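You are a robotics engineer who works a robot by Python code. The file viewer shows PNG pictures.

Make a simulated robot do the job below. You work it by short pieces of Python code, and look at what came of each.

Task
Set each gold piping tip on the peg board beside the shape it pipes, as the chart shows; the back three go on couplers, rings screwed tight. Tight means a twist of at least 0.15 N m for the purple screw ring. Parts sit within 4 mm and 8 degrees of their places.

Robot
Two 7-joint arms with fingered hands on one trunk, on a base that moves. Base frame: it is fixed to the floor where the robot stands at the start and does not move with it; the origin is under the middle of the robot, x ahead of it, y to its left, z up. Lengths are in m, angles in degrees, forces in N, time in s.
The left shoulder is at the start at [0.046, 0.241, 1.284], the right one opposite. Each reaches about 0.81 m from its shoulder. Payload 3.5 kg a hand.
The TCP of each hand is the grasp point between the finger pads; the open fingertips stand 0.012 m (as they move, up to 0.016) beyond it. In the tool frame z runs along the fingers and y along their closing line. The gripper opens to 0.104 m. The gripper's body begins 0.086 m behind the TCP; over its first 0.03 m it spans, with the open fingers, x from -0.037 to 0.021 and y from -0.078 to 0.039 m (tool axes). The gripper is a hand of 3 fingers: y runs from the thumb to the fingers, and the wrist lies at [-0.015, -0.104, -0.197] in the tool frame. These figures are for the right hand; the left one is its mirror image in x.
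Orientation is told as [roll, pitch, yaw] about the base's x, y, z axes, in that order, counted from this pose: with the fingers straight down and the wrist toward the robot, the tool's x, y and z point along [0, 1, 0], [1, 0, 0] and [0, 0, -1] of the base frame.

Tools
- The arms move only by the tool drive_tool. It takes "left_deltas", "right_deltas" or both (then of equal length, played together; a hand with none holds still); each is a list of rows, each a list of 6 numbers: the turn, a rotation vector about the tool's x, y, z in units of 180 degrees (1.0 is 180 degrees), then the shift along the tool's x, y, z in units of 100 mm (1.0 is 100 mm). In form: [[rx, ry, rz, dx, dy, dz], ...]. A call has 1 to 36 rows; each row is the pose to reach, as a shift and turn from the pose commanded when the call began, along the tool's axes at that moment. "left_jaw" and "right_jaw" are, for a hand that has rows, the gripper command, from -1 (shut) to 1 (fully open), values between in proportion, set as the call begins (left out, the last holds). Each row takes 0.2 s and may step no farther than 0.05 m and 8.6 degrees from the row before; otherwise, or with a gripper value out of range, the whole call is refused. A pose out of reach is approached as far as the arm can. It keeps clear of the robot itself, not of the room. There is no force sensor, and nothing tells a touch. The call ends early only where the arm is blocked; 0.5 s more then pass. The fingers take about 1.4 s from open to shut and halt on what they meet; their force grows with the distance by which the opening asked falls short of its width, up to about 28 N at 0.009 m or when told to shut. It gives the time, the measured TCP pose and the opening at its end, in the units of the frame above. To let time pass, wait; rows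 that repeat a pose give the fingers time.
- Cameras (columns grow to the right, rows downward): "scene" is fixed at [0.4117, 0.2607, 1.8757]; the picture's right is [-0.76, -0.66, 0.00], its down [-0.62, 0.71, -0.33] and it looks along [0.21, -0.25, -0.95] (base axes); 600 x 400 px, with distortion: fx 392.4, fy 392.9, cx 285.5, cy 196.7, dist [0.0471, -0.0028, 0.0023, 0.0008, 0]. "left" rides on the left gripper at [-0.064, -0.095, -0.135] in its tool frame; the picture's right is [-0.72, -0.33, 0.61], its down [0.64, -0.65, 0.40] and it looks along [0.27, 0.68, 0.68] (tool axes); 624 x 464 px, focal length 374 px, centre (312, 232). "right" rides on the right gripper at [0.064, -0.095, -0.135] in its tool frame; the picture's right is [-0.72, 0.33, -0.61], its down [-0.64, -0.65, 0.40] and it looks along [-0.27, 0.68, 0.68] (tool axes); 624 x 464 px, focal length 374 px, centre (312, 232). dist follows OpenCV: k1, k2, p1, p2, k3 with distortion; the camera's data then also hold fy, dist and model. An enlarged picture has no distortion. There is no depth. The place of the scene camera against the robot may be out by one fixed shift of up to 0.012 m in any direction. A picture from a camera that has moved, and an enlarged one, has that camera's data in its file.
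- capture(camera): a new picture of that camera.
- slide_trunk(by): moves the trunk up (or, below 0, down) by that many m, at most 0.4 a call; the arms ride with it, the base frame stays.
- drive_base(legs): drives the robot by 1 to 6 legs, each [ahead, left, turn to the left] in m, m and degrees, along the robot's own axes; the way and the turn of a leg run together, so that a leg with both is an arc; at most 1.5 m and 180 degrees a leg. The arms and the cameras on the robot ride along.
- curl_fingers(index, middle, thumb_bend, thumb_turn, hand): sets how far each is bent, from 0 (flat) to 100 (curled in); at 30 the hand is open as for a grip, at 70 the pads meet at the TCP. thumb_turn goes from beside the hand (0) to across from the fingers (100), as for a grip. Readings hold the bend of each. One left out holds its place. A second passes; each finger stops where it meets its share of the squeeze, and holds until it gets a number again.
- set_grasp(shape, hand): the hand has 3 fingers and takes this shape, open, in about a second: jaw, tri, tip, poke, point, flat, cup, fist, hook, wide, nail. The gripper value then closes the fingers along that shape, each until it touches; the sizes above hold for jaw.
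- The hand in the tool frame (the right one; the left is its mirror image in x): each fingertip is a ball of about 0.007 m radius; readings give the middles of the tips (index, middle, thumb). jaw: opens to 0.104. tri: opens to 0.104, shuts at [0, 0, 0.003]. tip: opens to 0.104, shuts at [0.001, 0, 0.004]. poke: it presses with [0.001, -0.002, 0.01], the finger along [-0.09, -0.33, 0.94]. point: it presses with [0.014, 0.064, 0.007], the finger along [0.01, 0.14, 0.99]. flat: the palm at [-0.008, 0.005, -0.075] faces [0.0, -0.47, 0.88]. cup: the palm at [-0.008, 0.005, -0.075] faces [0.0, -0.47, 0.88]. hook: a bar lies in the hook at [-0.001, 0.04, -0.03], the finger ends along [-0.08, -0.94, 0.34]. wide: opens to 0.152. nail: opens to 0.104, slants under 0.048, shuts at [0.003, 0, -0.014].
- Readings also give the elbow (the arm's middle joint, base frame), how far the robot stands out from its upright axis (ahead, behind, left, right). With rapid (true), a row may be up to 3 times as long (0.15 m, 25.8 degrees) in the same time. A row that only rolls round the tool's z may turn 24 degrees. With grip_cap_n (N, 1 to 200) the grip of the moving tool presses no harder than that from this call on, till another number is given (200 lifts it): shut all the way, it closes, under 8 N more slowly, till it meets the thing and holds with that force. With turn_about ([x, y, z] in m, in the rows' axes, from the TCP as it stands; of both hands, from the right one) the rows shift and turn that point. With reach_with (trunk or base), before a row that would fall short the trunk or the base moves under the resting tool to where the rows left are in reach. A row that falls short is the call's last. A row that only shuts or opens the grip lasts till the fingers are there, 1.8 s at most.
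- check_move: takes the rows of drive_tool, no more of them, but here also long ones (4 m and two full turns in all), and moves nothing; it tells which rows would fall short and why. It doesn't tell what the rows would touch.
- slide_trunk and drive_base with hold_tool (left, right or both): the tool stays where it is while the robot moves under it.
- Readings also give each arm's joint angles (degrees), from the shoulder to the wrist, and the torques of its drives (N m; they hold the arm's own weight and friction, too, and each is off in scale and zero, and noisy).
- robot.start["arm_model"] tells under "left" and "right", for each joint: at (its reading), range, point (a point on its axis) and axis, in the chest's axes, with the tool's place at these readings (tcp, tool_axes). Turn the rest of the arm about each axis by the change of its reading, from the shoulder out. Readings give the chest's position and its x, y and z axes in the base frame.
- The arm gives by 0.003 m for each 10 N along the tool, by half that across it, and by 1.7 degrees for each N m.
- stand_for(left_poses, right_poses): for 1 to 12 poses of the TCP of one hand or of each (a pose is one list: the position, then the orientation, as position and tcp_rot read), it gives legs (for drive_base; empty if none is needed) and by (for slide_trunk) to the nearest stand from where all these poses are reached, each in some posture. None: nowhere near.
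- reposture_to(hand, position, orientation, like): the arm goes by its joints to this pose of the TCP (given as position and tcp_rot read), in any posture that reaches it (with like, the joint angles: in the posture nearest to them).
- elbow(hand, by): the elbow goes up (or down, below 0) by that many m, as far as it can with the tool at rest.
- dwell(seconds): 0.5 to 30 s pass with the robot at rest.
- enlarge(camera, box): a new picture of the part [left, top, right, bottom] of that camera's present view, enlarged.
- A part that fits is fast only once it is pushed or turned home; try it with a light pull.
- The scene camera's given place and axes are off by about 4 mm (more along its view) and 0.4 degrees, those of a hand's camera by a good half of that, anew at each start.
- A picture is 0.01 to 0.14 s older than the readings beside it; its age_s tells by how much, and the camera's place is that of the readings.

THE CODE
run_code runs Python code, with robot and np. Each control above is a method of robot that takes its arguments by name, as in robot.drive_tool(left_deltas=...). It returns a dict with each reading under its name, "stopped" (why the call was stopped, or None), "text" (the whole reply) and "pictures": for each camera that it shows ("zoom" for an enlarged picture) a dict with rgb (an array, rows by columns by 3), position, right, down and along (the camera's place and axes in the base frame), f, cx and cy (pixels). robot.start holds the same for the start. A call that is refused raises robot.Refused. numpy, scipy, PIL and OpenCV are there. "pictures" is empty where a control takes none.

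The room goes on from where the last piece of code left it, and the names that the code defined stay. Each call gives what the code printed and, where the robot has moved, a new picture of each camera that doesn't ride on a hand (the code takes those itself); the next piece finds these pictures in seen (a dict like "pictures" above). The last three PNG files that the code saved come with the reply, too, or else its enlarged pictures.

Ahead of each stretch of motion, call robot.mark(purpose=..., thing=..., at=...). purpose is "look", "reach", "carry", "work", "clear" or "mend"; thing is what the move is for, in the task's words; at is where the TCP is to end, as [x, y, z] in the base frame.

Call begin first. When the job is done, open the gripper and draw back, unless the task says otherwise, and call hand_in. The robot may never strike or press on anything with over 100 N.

Request:
begin()

```text
The code runs in /workdir/runs/start0.
t: 0.0
left_position: [0.4548, 0.1276, 1.1329]
left_tcp_rot: [0.0, 0.0, 0.0]
left_opening: 0.1035
left_shape: jaw
left_bend: [30.0, 30.0, 30.0, 97.0]
left_fingertips: [[-0.0063, 0.0582, 0.0032], [0.0108, 0.0586, 0.0047], [-0.0001, -0.0593, 0.0028]]
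left_joint angles: [64.8, 27.8, -46.6, 124.1, 40.3, -115.2, 61.3]
left_joint torques: [12.13, -0.32, 4.35, 1.37, -0.46, 0.42, 0.0]
left_elbow: [0.2965, 0.3652, 1.1672]
right_position: [0.3794, -0.2834, 1.0804]
right_tcp_rot: [0.0, 0.2, 0.0]
right_opening: 0.1036
right_shape: jaw
right_bend: [30.0, 30.0, 30.0, 97.0]
right_fingertips: [[0.0064, 0.0573, 0.0031], [-0.0121, 0.0592, 0.005], [0.0, -0.0595, 0.0017]]
right_joint angles: [23.0, 54.5, -8.3, 143.8, 47.4, -101.4, 46.1]
right_joint torques: [6.65, 5.92, 3.6, 1.13, -0.29, 0.5, 0.04]
right_elbow: [0.1324, -0.483, 1.1258]
trunk travel left (down, up): [-0.38, 0.374]
robot x, y, heading: [-0.0022, 0.0001, -0.1]
stands out: [0.531, 0.24, 0.435, 0.56]
chest position: [0.0258, 0.0002, 1.2852]
chest axes: [[0.9974, 0.0, -0.0725], [0.0, 1.0, 0.0], [0.0725, 0.0, 0.9974]]
at 0 s; pictures: scene
```

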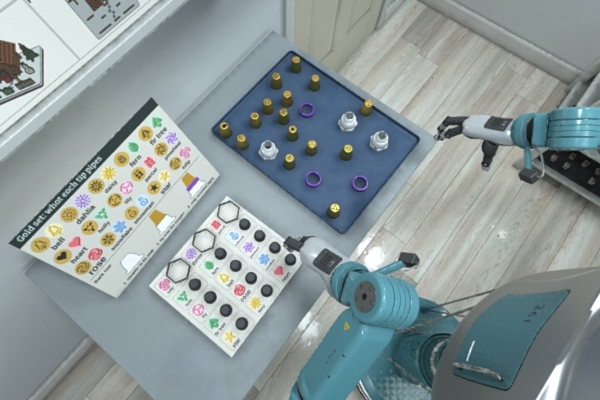

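```python
from PIL import Image
import cv2, json
print(robot.start.keys())
print(json.dumps(robot.start['arm_model'])[:3500])
def save(p,name,scale=1):
    im=Image.fromarray(p['rgb'] if isinstance(p,dict) else p)
    if scale!=1: im=im.resize((int(im.width*scale),int(im.height*scale)),Image.LANCZOS)
    im.save(name)
r=robot.enlarge(camera='scene',box=[0,90,230,310]); zc=r['pictures']['zoom']; print({k:v for k,v in zc.items() if k!='rgb'}, zc['rgb'].shape)
save(zc,'chart.png')
r=robot.enlarge(camera='scene',box=[140,185,315,365]); zb=r['pictures']['zoom'];save(zb,'board.png')
r=robot.enlarge(camera='scene',box=[200,40,430,240]); zt=r['pictures']['zoom'];save(zt,'tray.png')
print(r['text'])
```

```text
dict_keys(['stopped', 'text', 't', 'left_position', 'left_tcp_rot', 'left_opening', 'left_shape', 'left_bend', 'left_fingertips', 'left_joint angles', 'left_joint torques', 'left_elbow', 'right_position', 'right_tcp_rot', 'right_opening', 'right_shape', 'right_bend', 'right_fingertips', 'right_joint angles', 'right_joint torques', 'right_elbow', 'trunk travel left (down, up)', 'robot x, y, heading', 'stands out', 'chest position', 'chest axes', 'pictures', 'arm_model'])
{"left": {"at": [64.8, 27.8, -46.6, 124.06, 40.26, -115.17, 61.26], "range": [[-66.0, 170.0], [-23.0, 147.0], [-147.0, 147.0], [2.0, 144.0], [-164.0, 164.0], [-115.0, 115.0], [-172.0, 172.0]], "point": [[0.02, 0.1735, 0.0], [0.02, 0.2405, 0.0], [0.0924, 0.2827, -0.0341], [0.2786, 0.3627, -0.0999], [0.3116, 0.2928, -0.0471], [0.3207, 0.1425, 0.0677], [0.3569, 0.1425, 0.0263]], "axis": [[0.0, -1.0, 0.0], [0.4258, 0.0, 0.9048], [-0.8004, -0.4664, 0.3766], [-0.0194, -0.6078, -0.7938], [-0.0481, 0.7936, -0.6065], [-0.6602, -0.4809, -0.577], [-0.658, -0.0002, 0.7531]], "slides": [false, false, false, false, false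, false, false], "tcp": [0.4391, 0.1275, -0.1215], "tool_axes": [[-0.0002, 1.0, 0.0001], [0.9974, 0.0002, 0.0723], [0.0723, 0.0001, -0.9974]]}, "right": {"at": [23.0, 54.52, -8.26, 143.81, 47.44, -101.43, 46.11], "range": [[-66.0, 170.0], [-23.0, 147.0], [-147.0, 147.0], [2.0, 144.0], [-164.0, 164.0], [-115.0, 115.0], [-172.0, 172.0]], "point": [[0.02, -0.1735, 0.0], [0.02, -0.2405, 0.0], [0.0405, -0.3142, -0.0483], [0.1159, -0.4837, -0.1531], [0.1759, -0.4327, -0.1026], [0.2482, -0.2989, 0.0102], [0.2843, -0.2989, -0.0313]], "axis": [[0.0, -1.0, 0.0], [-0.9205, 0.0, -0.3907], [0.2268, -0.8143, -0.5343], [-0.1826, -0.5745, 0.7979], [0.3818, 0.7064, 0.596], [0.5439, -0.6931, 0.4731], [0.6568, 0.0006, -0.7541]], "slides": [false, false, false, false, false, false, false], "tcp": [0.3663, -0.2837, -0.1792], "tool_axes": [[-0.0006, 1.0, 0.0002], [0.9975, 0.0006, 0.0707], [0.0707, 0.0003, -0.9975]]}}
{'position': array([0.4117, 0.2607, 1.8757]), 'right': array([-0.7553, -0.6554,  0.    ]), 'down': array([-0.6198,  0.7143, -0.3252]), 'along': array([ 0.2131, -0.2456, -0.9457]), 'f': 709.8, 'cx': 554.3, 'cy': 192.3, 'age_s': 0.021} (396, 600, 3)
1.99 times; it has an f, cx and cy of its own
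at 0 s; pictures: chart.png, board.png, tray.png
```

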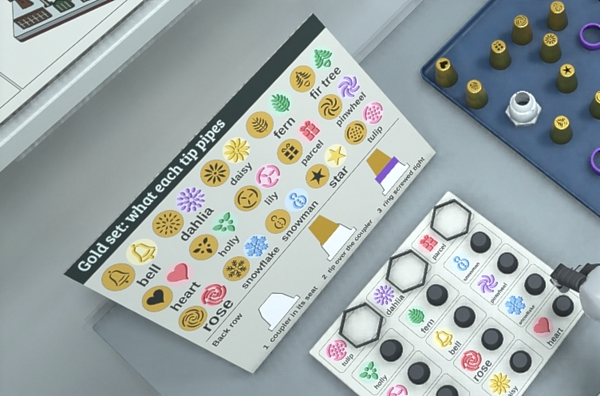

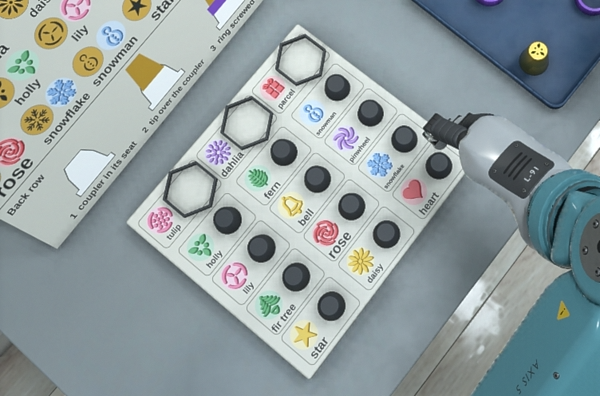

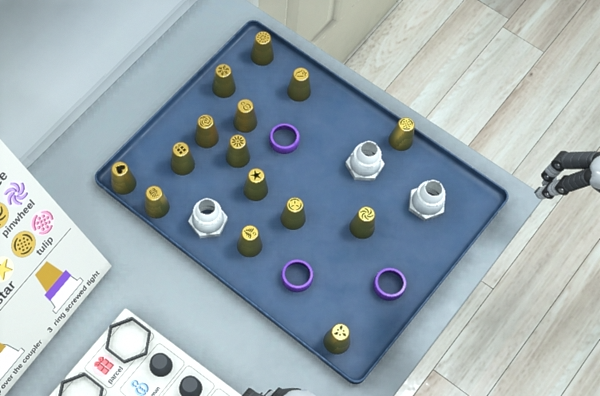

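```python
def zoom(cam,cx,cy,w,name=None,scale=1,ar=2/3):
    h=w*ar
    r=robot.enlarge(camera=cam,box=[cx-w/2,cy-h/2,cx+w/2,cy+h/2]); z=r['pictures']['zoom']
    if name: save(z,name,scale)
    return z
z1=zoom('scene',65,245,100,'a.png',1.7)
z2=zoom('scene',110,195,100,'b.png',1.7)
z3=zoom('scene',160,148,100,'c.png',1.7)
print({k:v for k,v in z1.items() if k!='rgb'},z1['rgb'].shape)
```

```text
{'position': array([0.4117, 0.2607, 1.8757]), 'right': array([-0.7553, -0.6554,  0.    ]), 'down': array([-0.6198,  0.7143, -0.3252]), 'along': array([ 0.2131, -0.2456, -0.9457]), 'f': 2346.1, 'cx': 1597.6, 'cy': -85.4, 'age_s': 0.021} (396, 600, 3)
at 0 s; pictures: a.png, b.png, c.png
```

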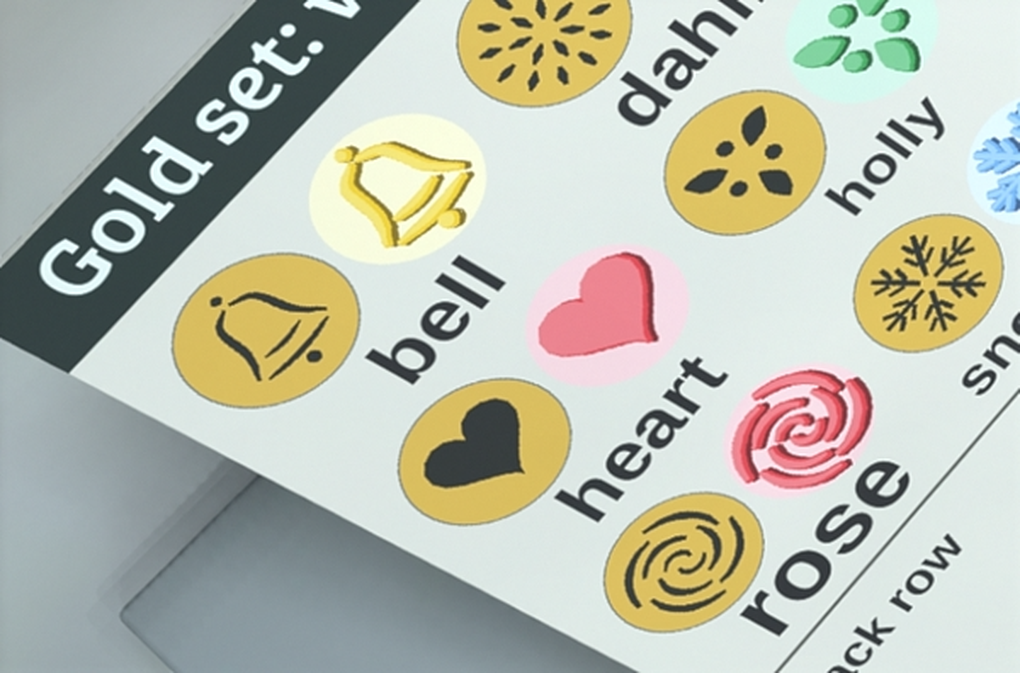

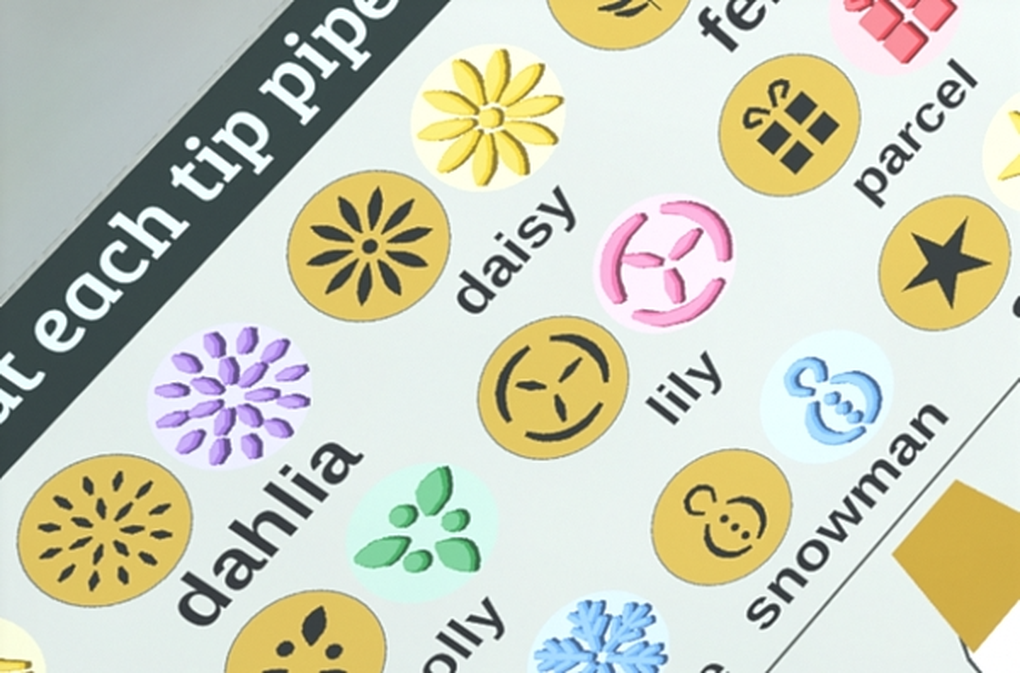

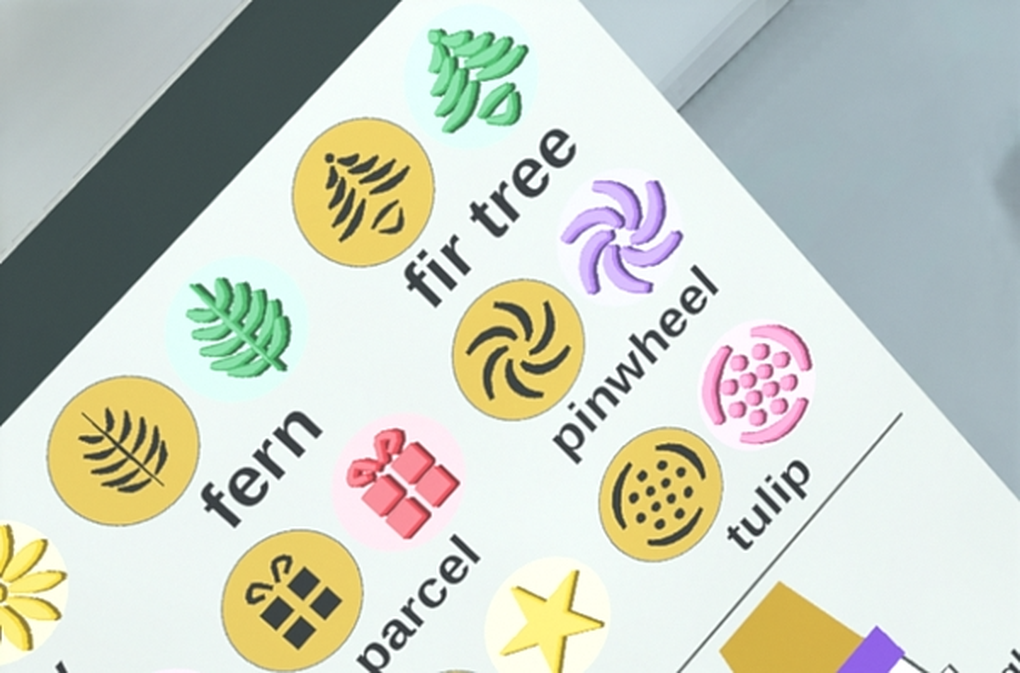

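```python
z4=zoom('scene',290,88,100,'a.png',2)
z5=zoom('scene',262,133,100,'b.png',2)
z6=zoom('scene',345,135,100,'c.png',2)
```

```text
at 0 s; pictures: a.png, b.png, c.png
```

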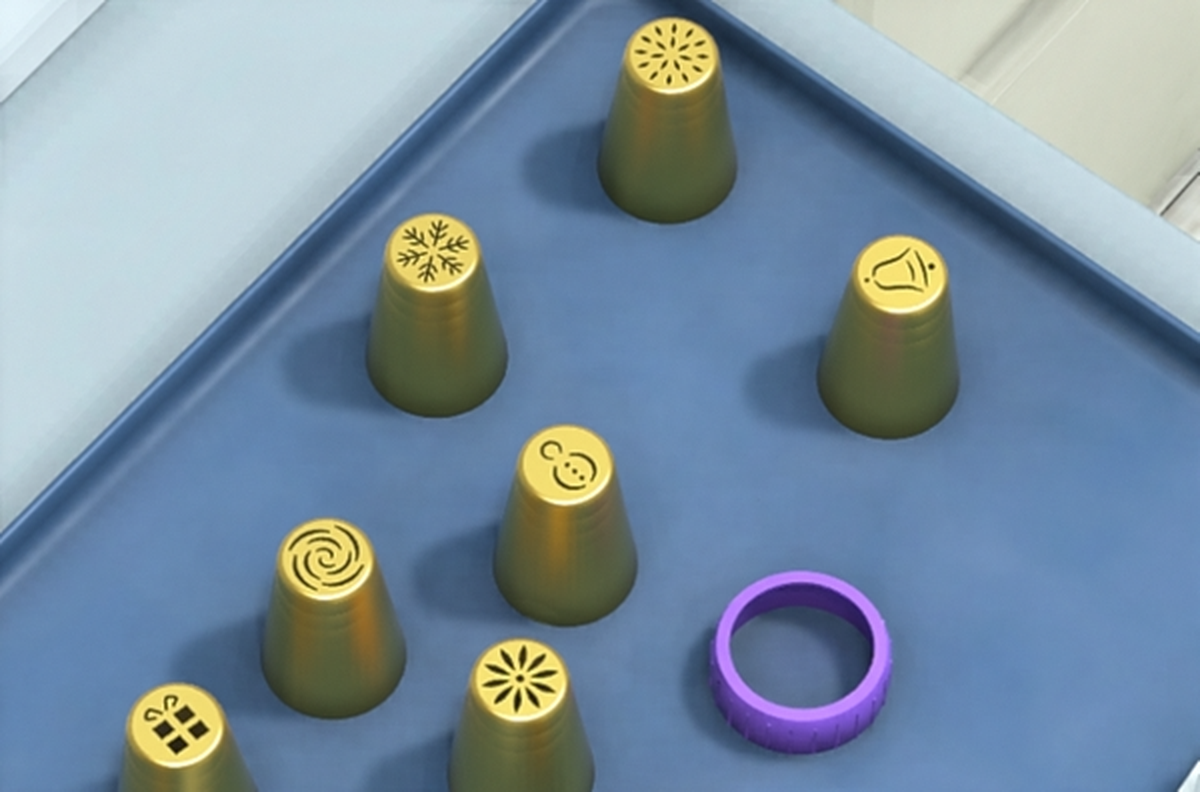

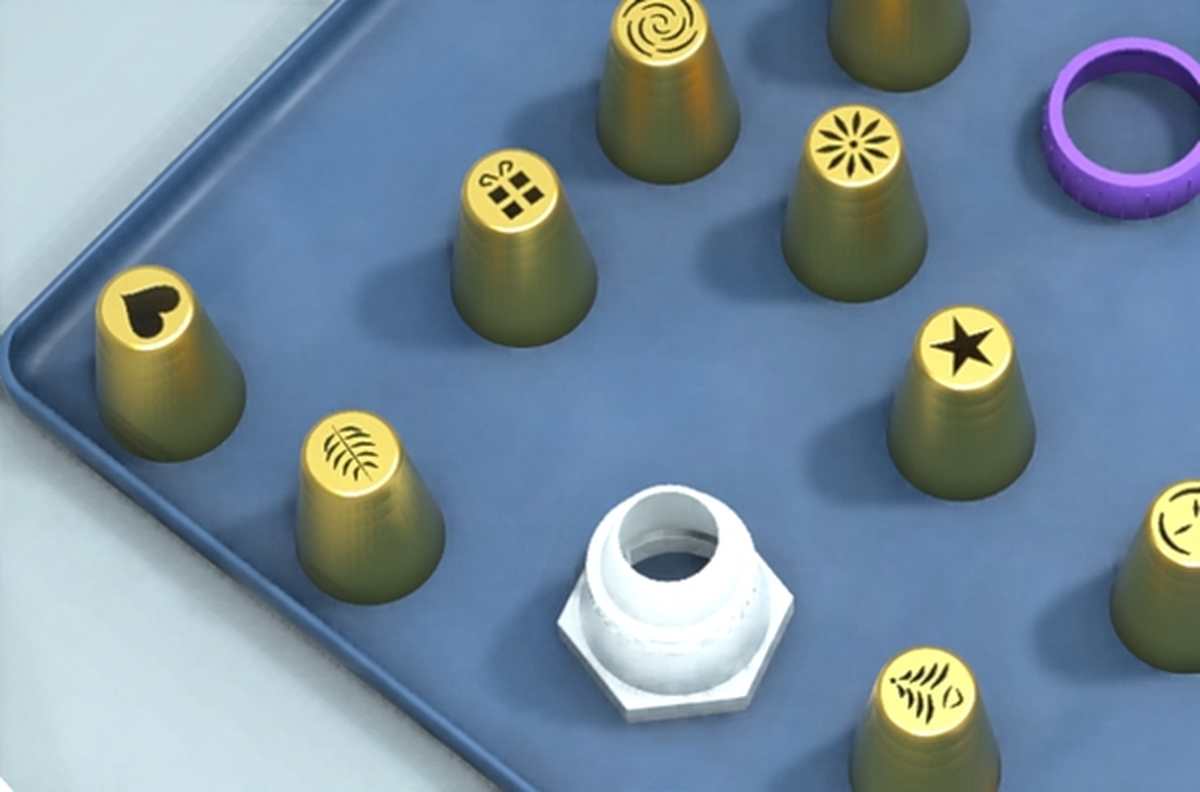

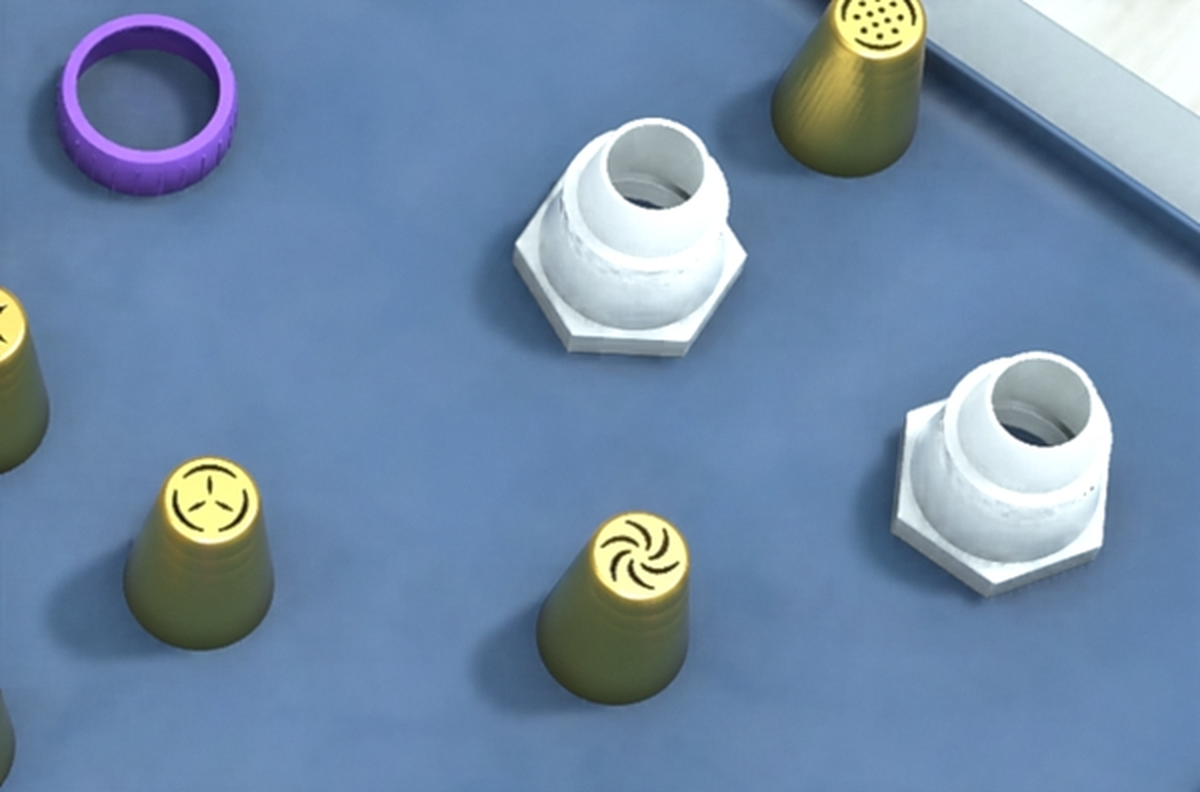

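```python
z7=zoom('scene',330,190,100,'a.png',2)
z8=zoom('scene',160,225,140,'b.png',2)
z9=zoom('scene',205,250,120,'c.png',2)
```

```text
at 0 s; pictures: a.png, b.png, c.png
```

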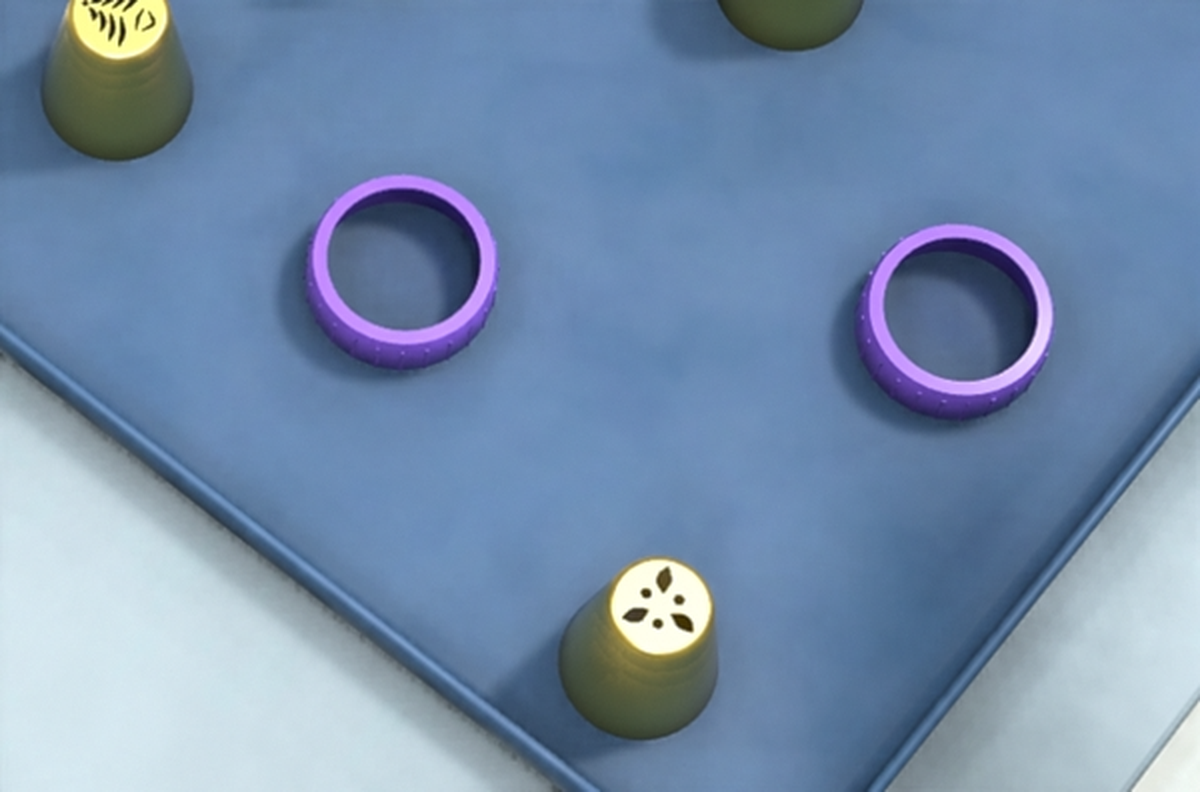

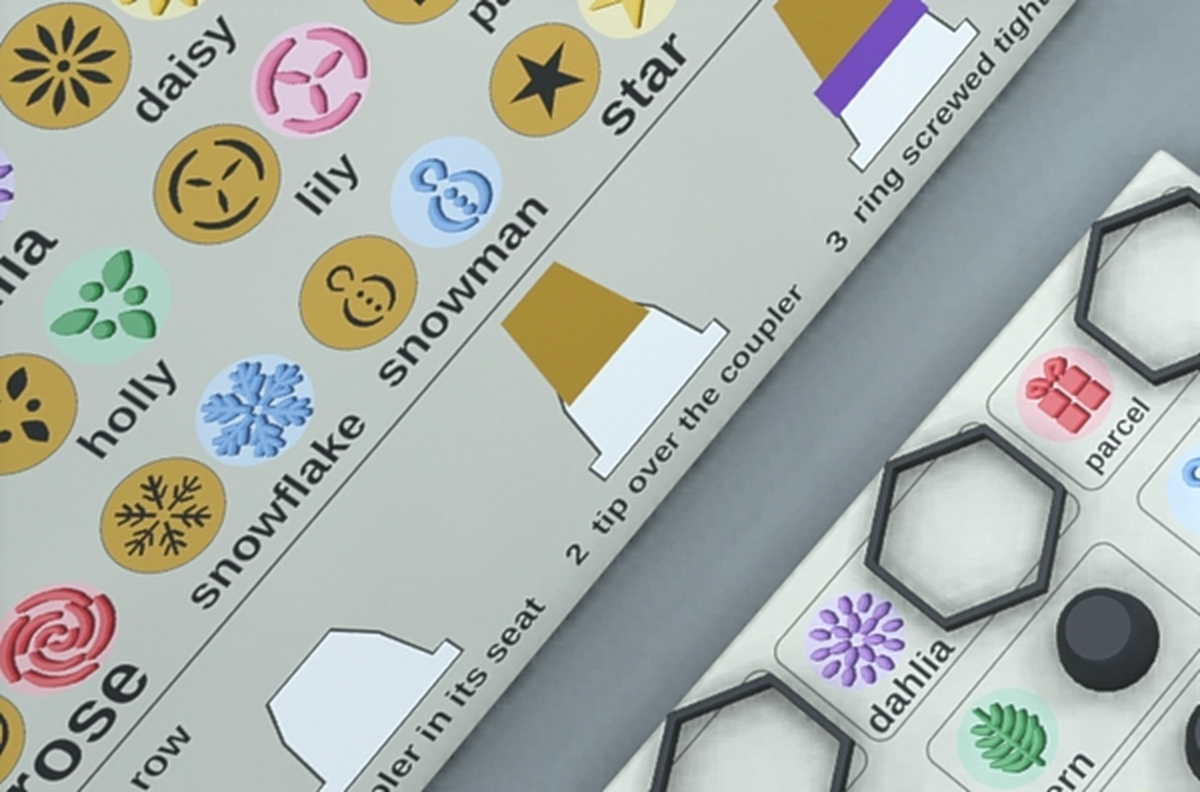

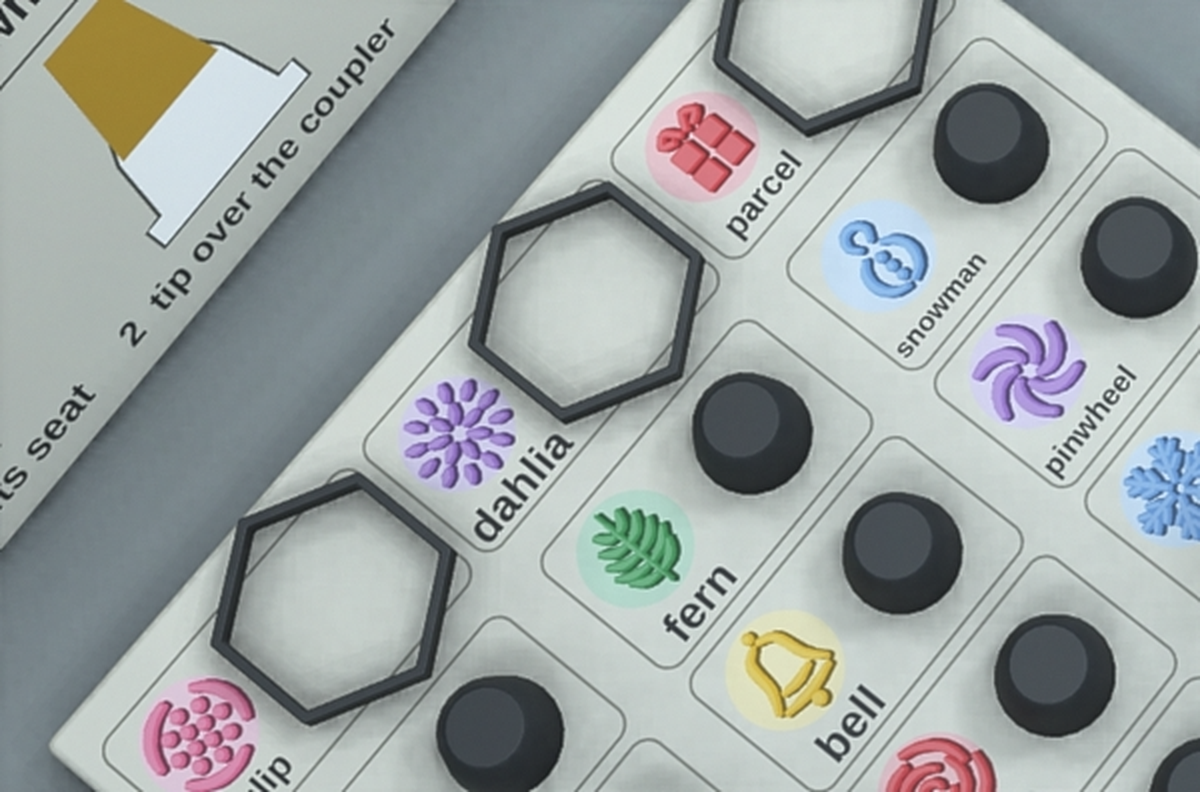

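```python
L0=robot.capture(camera='left')['pictures']['left']; R0=robot.capture(camera='right')['pictures']['right']
save(L0,'a.png',1.7); save(R0,'b.png',1.7)
for p in (L0,R0,robot.start['pictures']['scene']): print({k:v for k,v in p.items() if k!='rgb'})
z10=zoom('scene',245,300,130,'c.png',2)
```

```text
{'position': array([0.3603, 0.0632, 1.2678]), 'right': array([-0.3254, -0.7197, -0.6133]), 'down': array([-0.6534,  0.64  , -0.4043]), 'along': array([ 0.6836,  0.2692, -0.6785]), 'f': 374.5, 'cx': 312.0, 'cy': 232.0, 'age_s': 0.051}
{'position': array([ 0.2832, -0.2196,  1.2165]), 'right': array([ 0.3273, -0.7188,  0.6133]), 'down': array([-0.6517, -0.6417, -0.4044]), 'along': array([ 0.6842, -0.2674, -0.6785]), 'f': 374.5, 'cx': 312.0, 'cy': 232.0, 'age_s': 0.029}
{'position': array([0.4117, 0.2607, 1.8757]), 'right': array([-0.7553, -0.6554,  0.    ]), 'down': array([-0.6198,  0.7143, -0.3252]), 'along': array([ 0.2131, -0.2456, -0.9457]), 'f': 392.4, 'cx': 285.5, 'cy': 196.7, 'fy': 392.9, 'dist': array([ 0.0471, -0.0028,  0.0023,  0.0008,  0.    ]), 'model': 'radial', 'age_s': 0.021}
at 0 s; pictures: a.png, b.png, c.png
```

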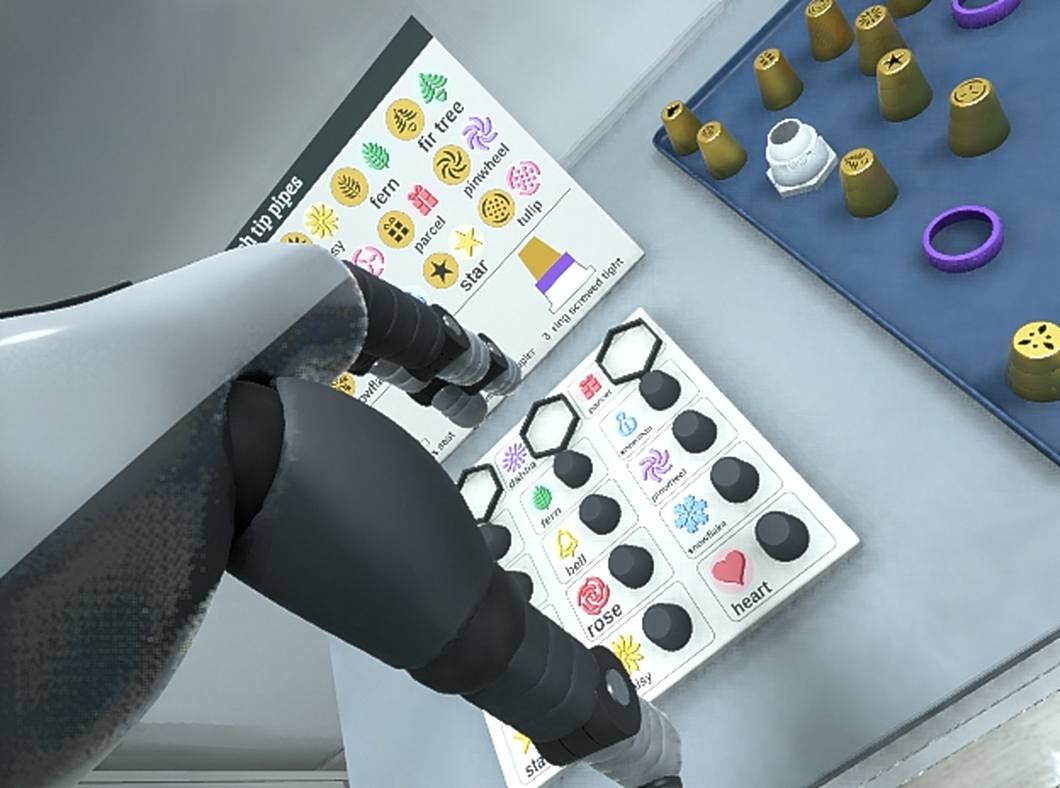

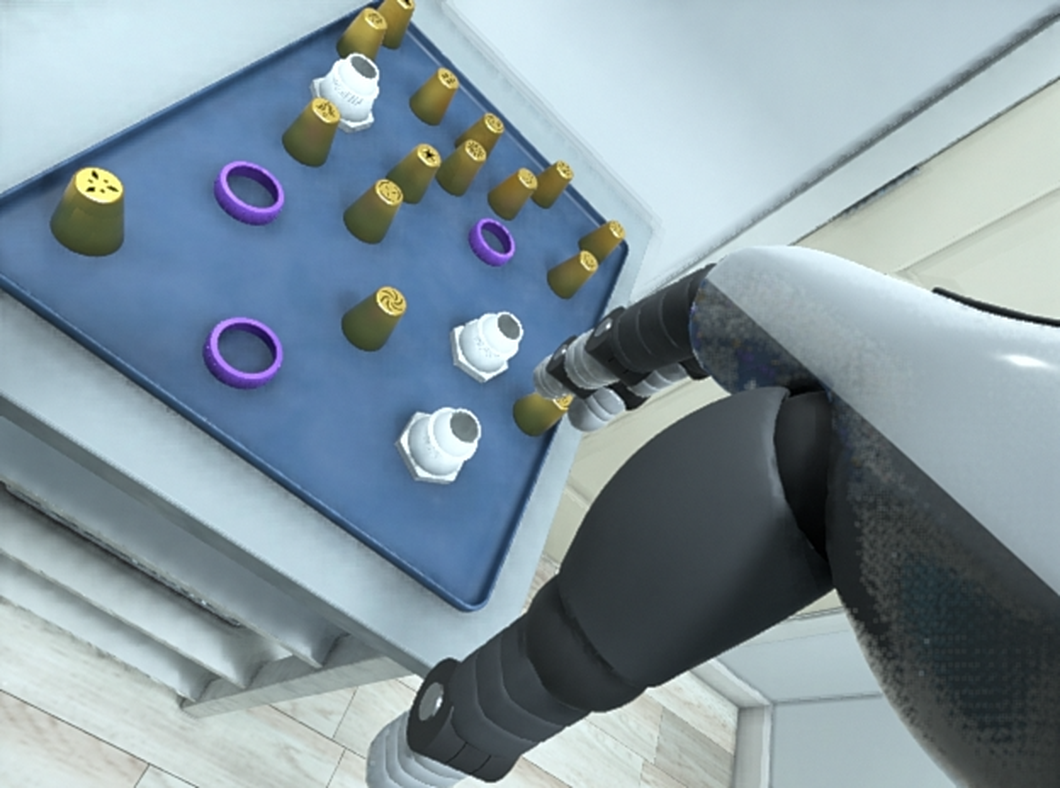

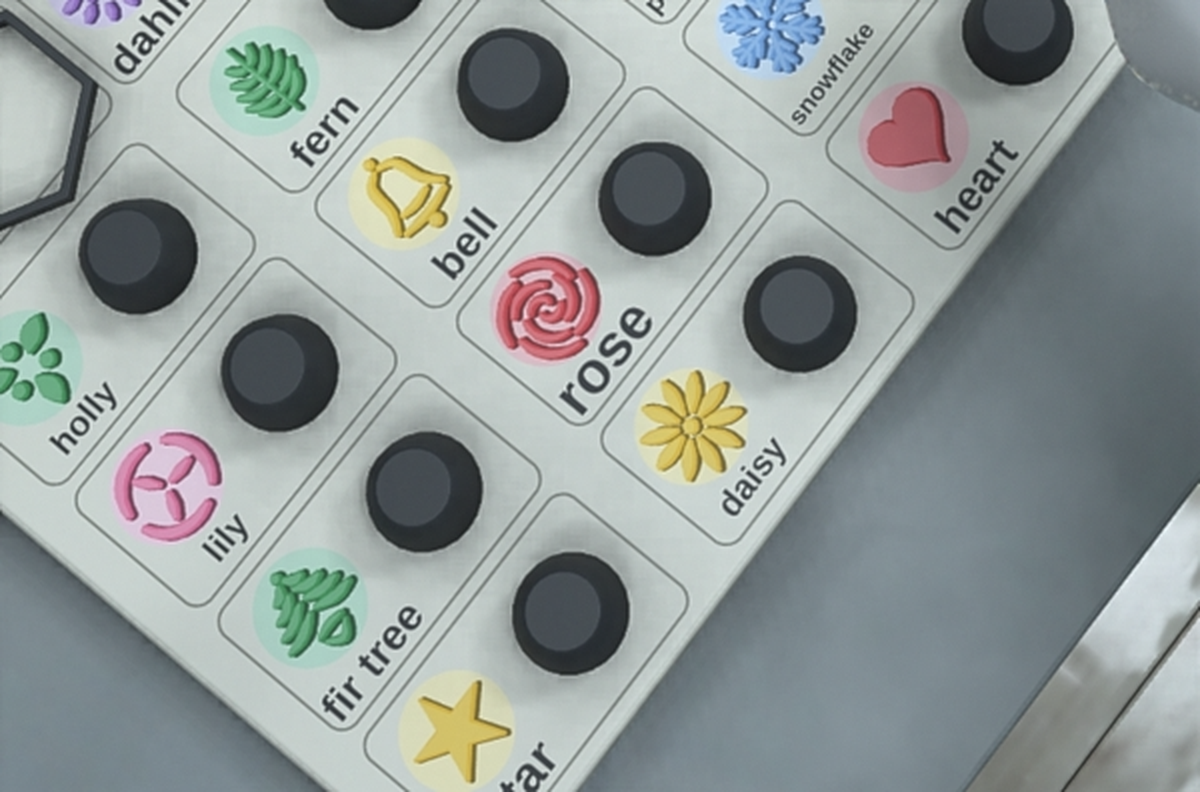

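```python
def ray(p,u,v):
    d=np.array(p['along'])+np.array(p['right'])*(u-p['cx'])/p['f']+np.array(p['down'])*(v-p['cy'])/p.get('fy',p['f'])
    return d/np.linalg.norm(d)
def proj(p,P):
    d=np.atleast_2d(P)-np.array(p['position'])
    z=d@p['along']; o=np.stack([p['cx']+p['f']*(d@p['right'])/z, p['cy']+p.get('fy',p['f'])*(d@p['down'])/z],-1)
    return o[0] if np.ndim(P)==1 else o
def onz(p,u,v,z):
    d=ray(p,u,v); return p['position']+d*(z-p['position'][2])/d[2]
def tri(obs):
    A=np.zeros((3,3));b=np.zeros(3)
    for p,u,v in obs:
        d=ray(p,u,v);M=np.eye(3)-np.outer(d,d);A+=M;b+=M@p['position']
    X=np.linalg.solve(A,b)
    return X,[np.linalg.norm(np.cross(X-p['position'],ray(p,u,v))) for p,u,v in obs]
l1=zoom('left',505,80,240,'a.png',2,ar=464/624)
l2=zoom('left',385,295,260,'b.png',2,ar=464/624)
r1=zoom('right',240,110,260,'c.png',2,ar=464/624)
r2=zoom('right',230,215,260,None,2,ar=464/624)
r3=zoom('right',100,150,200,None,2,ar=464/624)
for p in (l1,l2,r1): print(p['rgb'].shape,p['f'],p['cx'],p['cy'])
```

```text
Traceback (most recent call last):
  File "code6", line 17, in <module>
    l1=zoom('left',505,80,240,'a.png',2,ar=464/624)
  File "code2", line 4, in zoom
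    r=robot.enlarge(camera=cam,box=[cx-w/2,cy-h/2,cx+w/2,cy+h/2]); z=r['pictures']['zoom']
Refused: -9.230769230769226 is not a number from 0 to 464
at 0 s; pictures: none, as the robot has not moved
```

```python
def zoom(cam,cx,cy,w,name=None,scale=1,ar=None):
    W,H=(600,400) if cam=='scene' else (624,464)
    h=w*H/W
    cx=min(max(cx,w/2+.01),W-w/2-.01); cy=min(max(cy,h/2+.01),H-h/2-.01)
    r=robot.enlarge(camera=cam,box=[float(cx-w/2),float(cy-h/2),float(cx+w/2),float(cy+h/2)]); z=r['pictures']['zoom']
    if name: save(z,name,scale)
    return z
l1=zoom('left',505,80,240,'a.png',2)
l2=zoom('left',385,295,260,'b.png',2)
r1=zoom('right',240,110,260,'c.png',2)
r2=zoom('right',230,215,260)
r3=zoom('right',100,150,200)
for p in (l1,l2,r1): print(p['rgb'].shape,p['f'],p['cx'],p['cy'])
```

```text
(464, 624, 3) 973.4 -187.0 603.1
(464, 624, 3) 898.4 136.9 80.9
(464, 624, 3) 898.4 484.7 524.7
at 0 s; pictures: a.png, b.png, c.png
```

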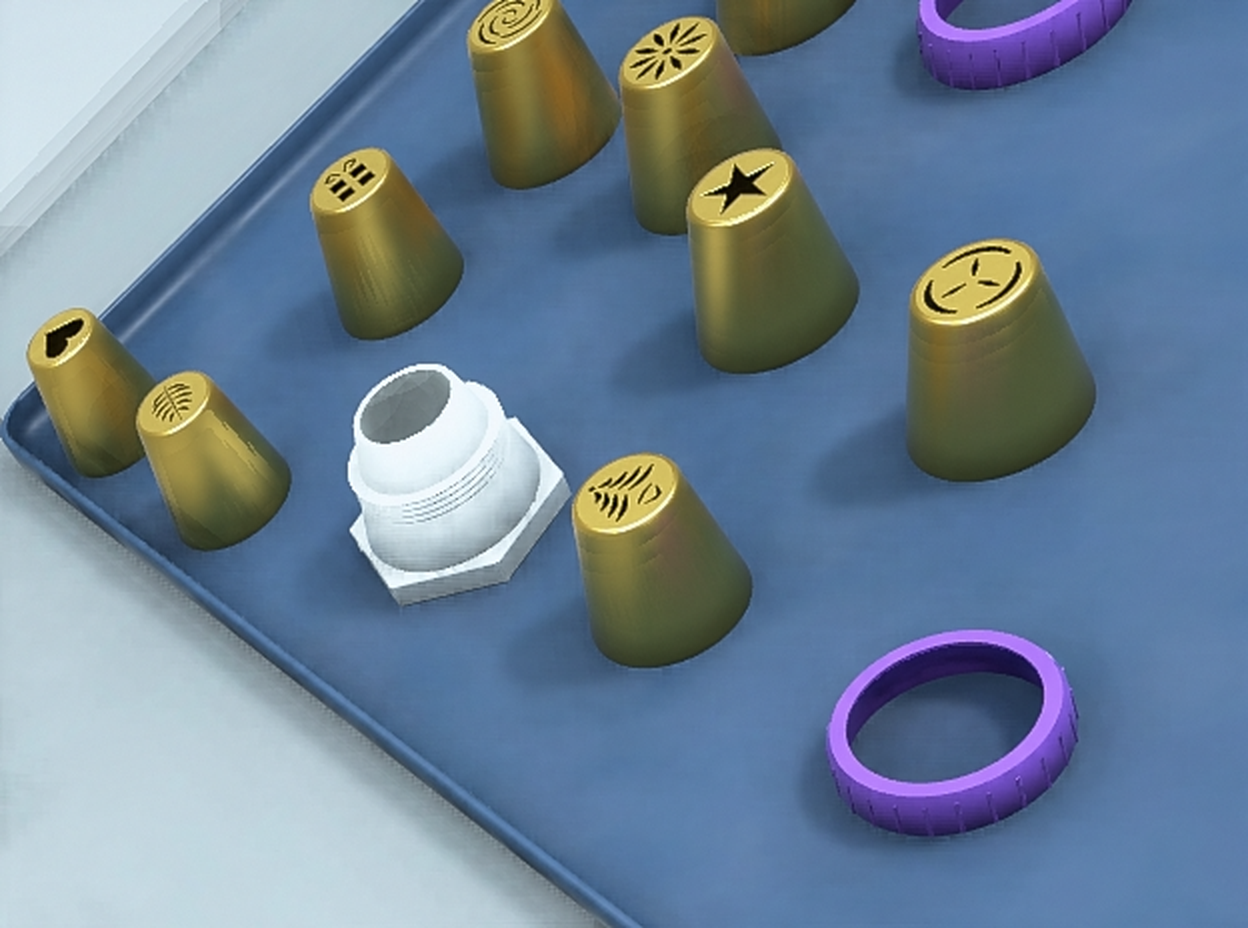

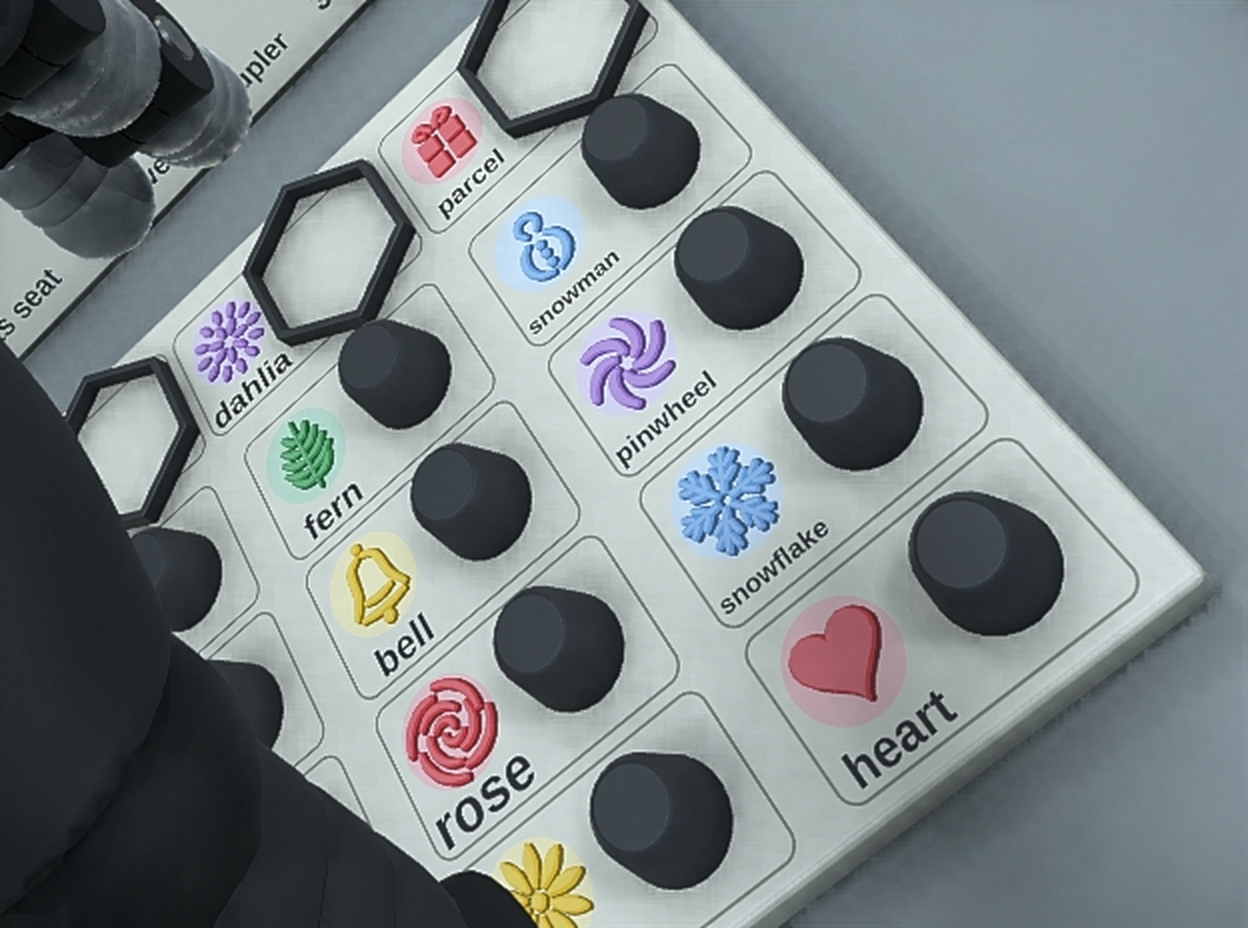

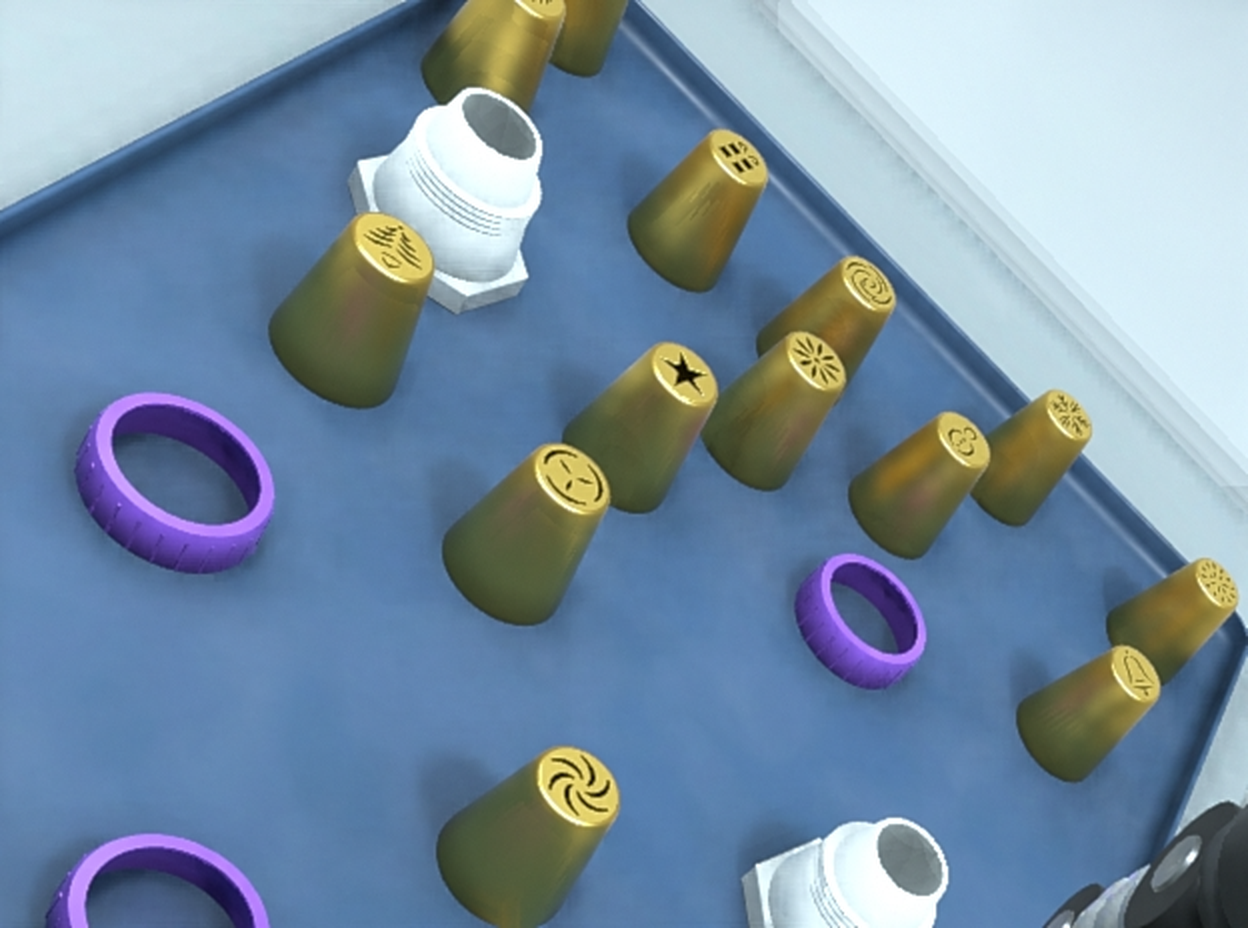

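```python
# observations in 2x images
OL={'parcel':(l1,350,180),'daisy':(l1,667,51),'star':(l1,741,186),'lily':(l1,973,280),'fir':(l1,626,492),'fern':(l1,173,402),'heart':(l1,63,337),'rose':(l1,511,17),'ringA':(l1,945,712),'coupA':(l1,405,404)}
OR={'parcel':(r1,739,157),'daisy':(r1,816,360),'star':(r1,686,374),'lily':(r1,573,479),'fir':(r1,395,247),'rose':(r1,869,285),'snowman':(r1,963,440),'snowflake':(r1,1069,415),'dahlia':(r1,1216,584),'bell':(r1,1136,673),'pinwheel':(r1,578,786),'ringA':(r1,185,464),'ringC':(r1,873,610),'coupA':(r1,500,124),'coupB':(r1,911,857)}
OS={'dahlia':(z4,672,54),'snowflake':(z4,433,251),'bell':(z4,900,273),'snowman':(z4,565,464),'rose':(z4,326,558),'daisy':(z4,520,678),'parcel':(z5,510,190),'heart':(z5,147,307),'fern':(z5,352,452),'star':(z5,964,346),'fir':(z5,926,691),'coupA':(z5,669,533),'lily':(z6,211,500),'pinwheel':(z6,640,555),'tulip':(z6,880,16),'coupB':(z6,655,163),'coupC':(z6,1041,399),'ringC':(z4,802,646),'ringA':(z7,403,259),'ringB':(z7,961,309),'holly':(z7,661,605)}
h=lambda o:(o[0],o[1]/2,o[2]/2)
np.set_printoptions(precision=4,suppress=True,linewidth=150)
for k in OS:
    if k in OL and k in OR:
        X,e=tri([h(OL[k]),h(OR[k])]); print(k,'LR',X,np.round(e,4),'scene diff',onz(*h(OS[k]),X[2])-X)
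save(r2,'a.png',2);save(r3,'b.png',2)
```

```text
rose LR [ 0.8872 -0.1899  0.8689] [0.0012 0.0012] scene diff [-0.0132  0.001   0.    ]
daisy LR [ 0.8282 -0.1951  0.8692] [0.0009 0.0009] scene diff [-0.0128  0.0005 -0.    ]
parcel LR [ 0.8823 -0.1302  0.8702] [0.0012 0.0012] scene diff [-0.0123  0.0008  0.    ]
star LR [ 0.771  -0.1708  0.8689] [0.0009 0.0009] scene diff [-0.0126  0.0007 -0.    ]
fir LR [ 0.7174 -0.0951  0.8696] [0.0007 0.0007] scene diff [-0.0118  0.0005  0.    ]
coupA LR [ 0.7879 -0.0837  0.8751] [0.0007 0.0007] scene diff [-0.0112 -0.0001 -0.    ]
lily LR [ 0.6987 -0.1713  0.8681] [0.0005 0.0005] scene diff [-0.013   0.0005 -0.    ]
ringA LR [ 0.632  -0.1014  0.8395] [0. 0.] scene diff [-0.0108  0.0001  0.    ]
at 0 s; pictures: a.png, b.png
```

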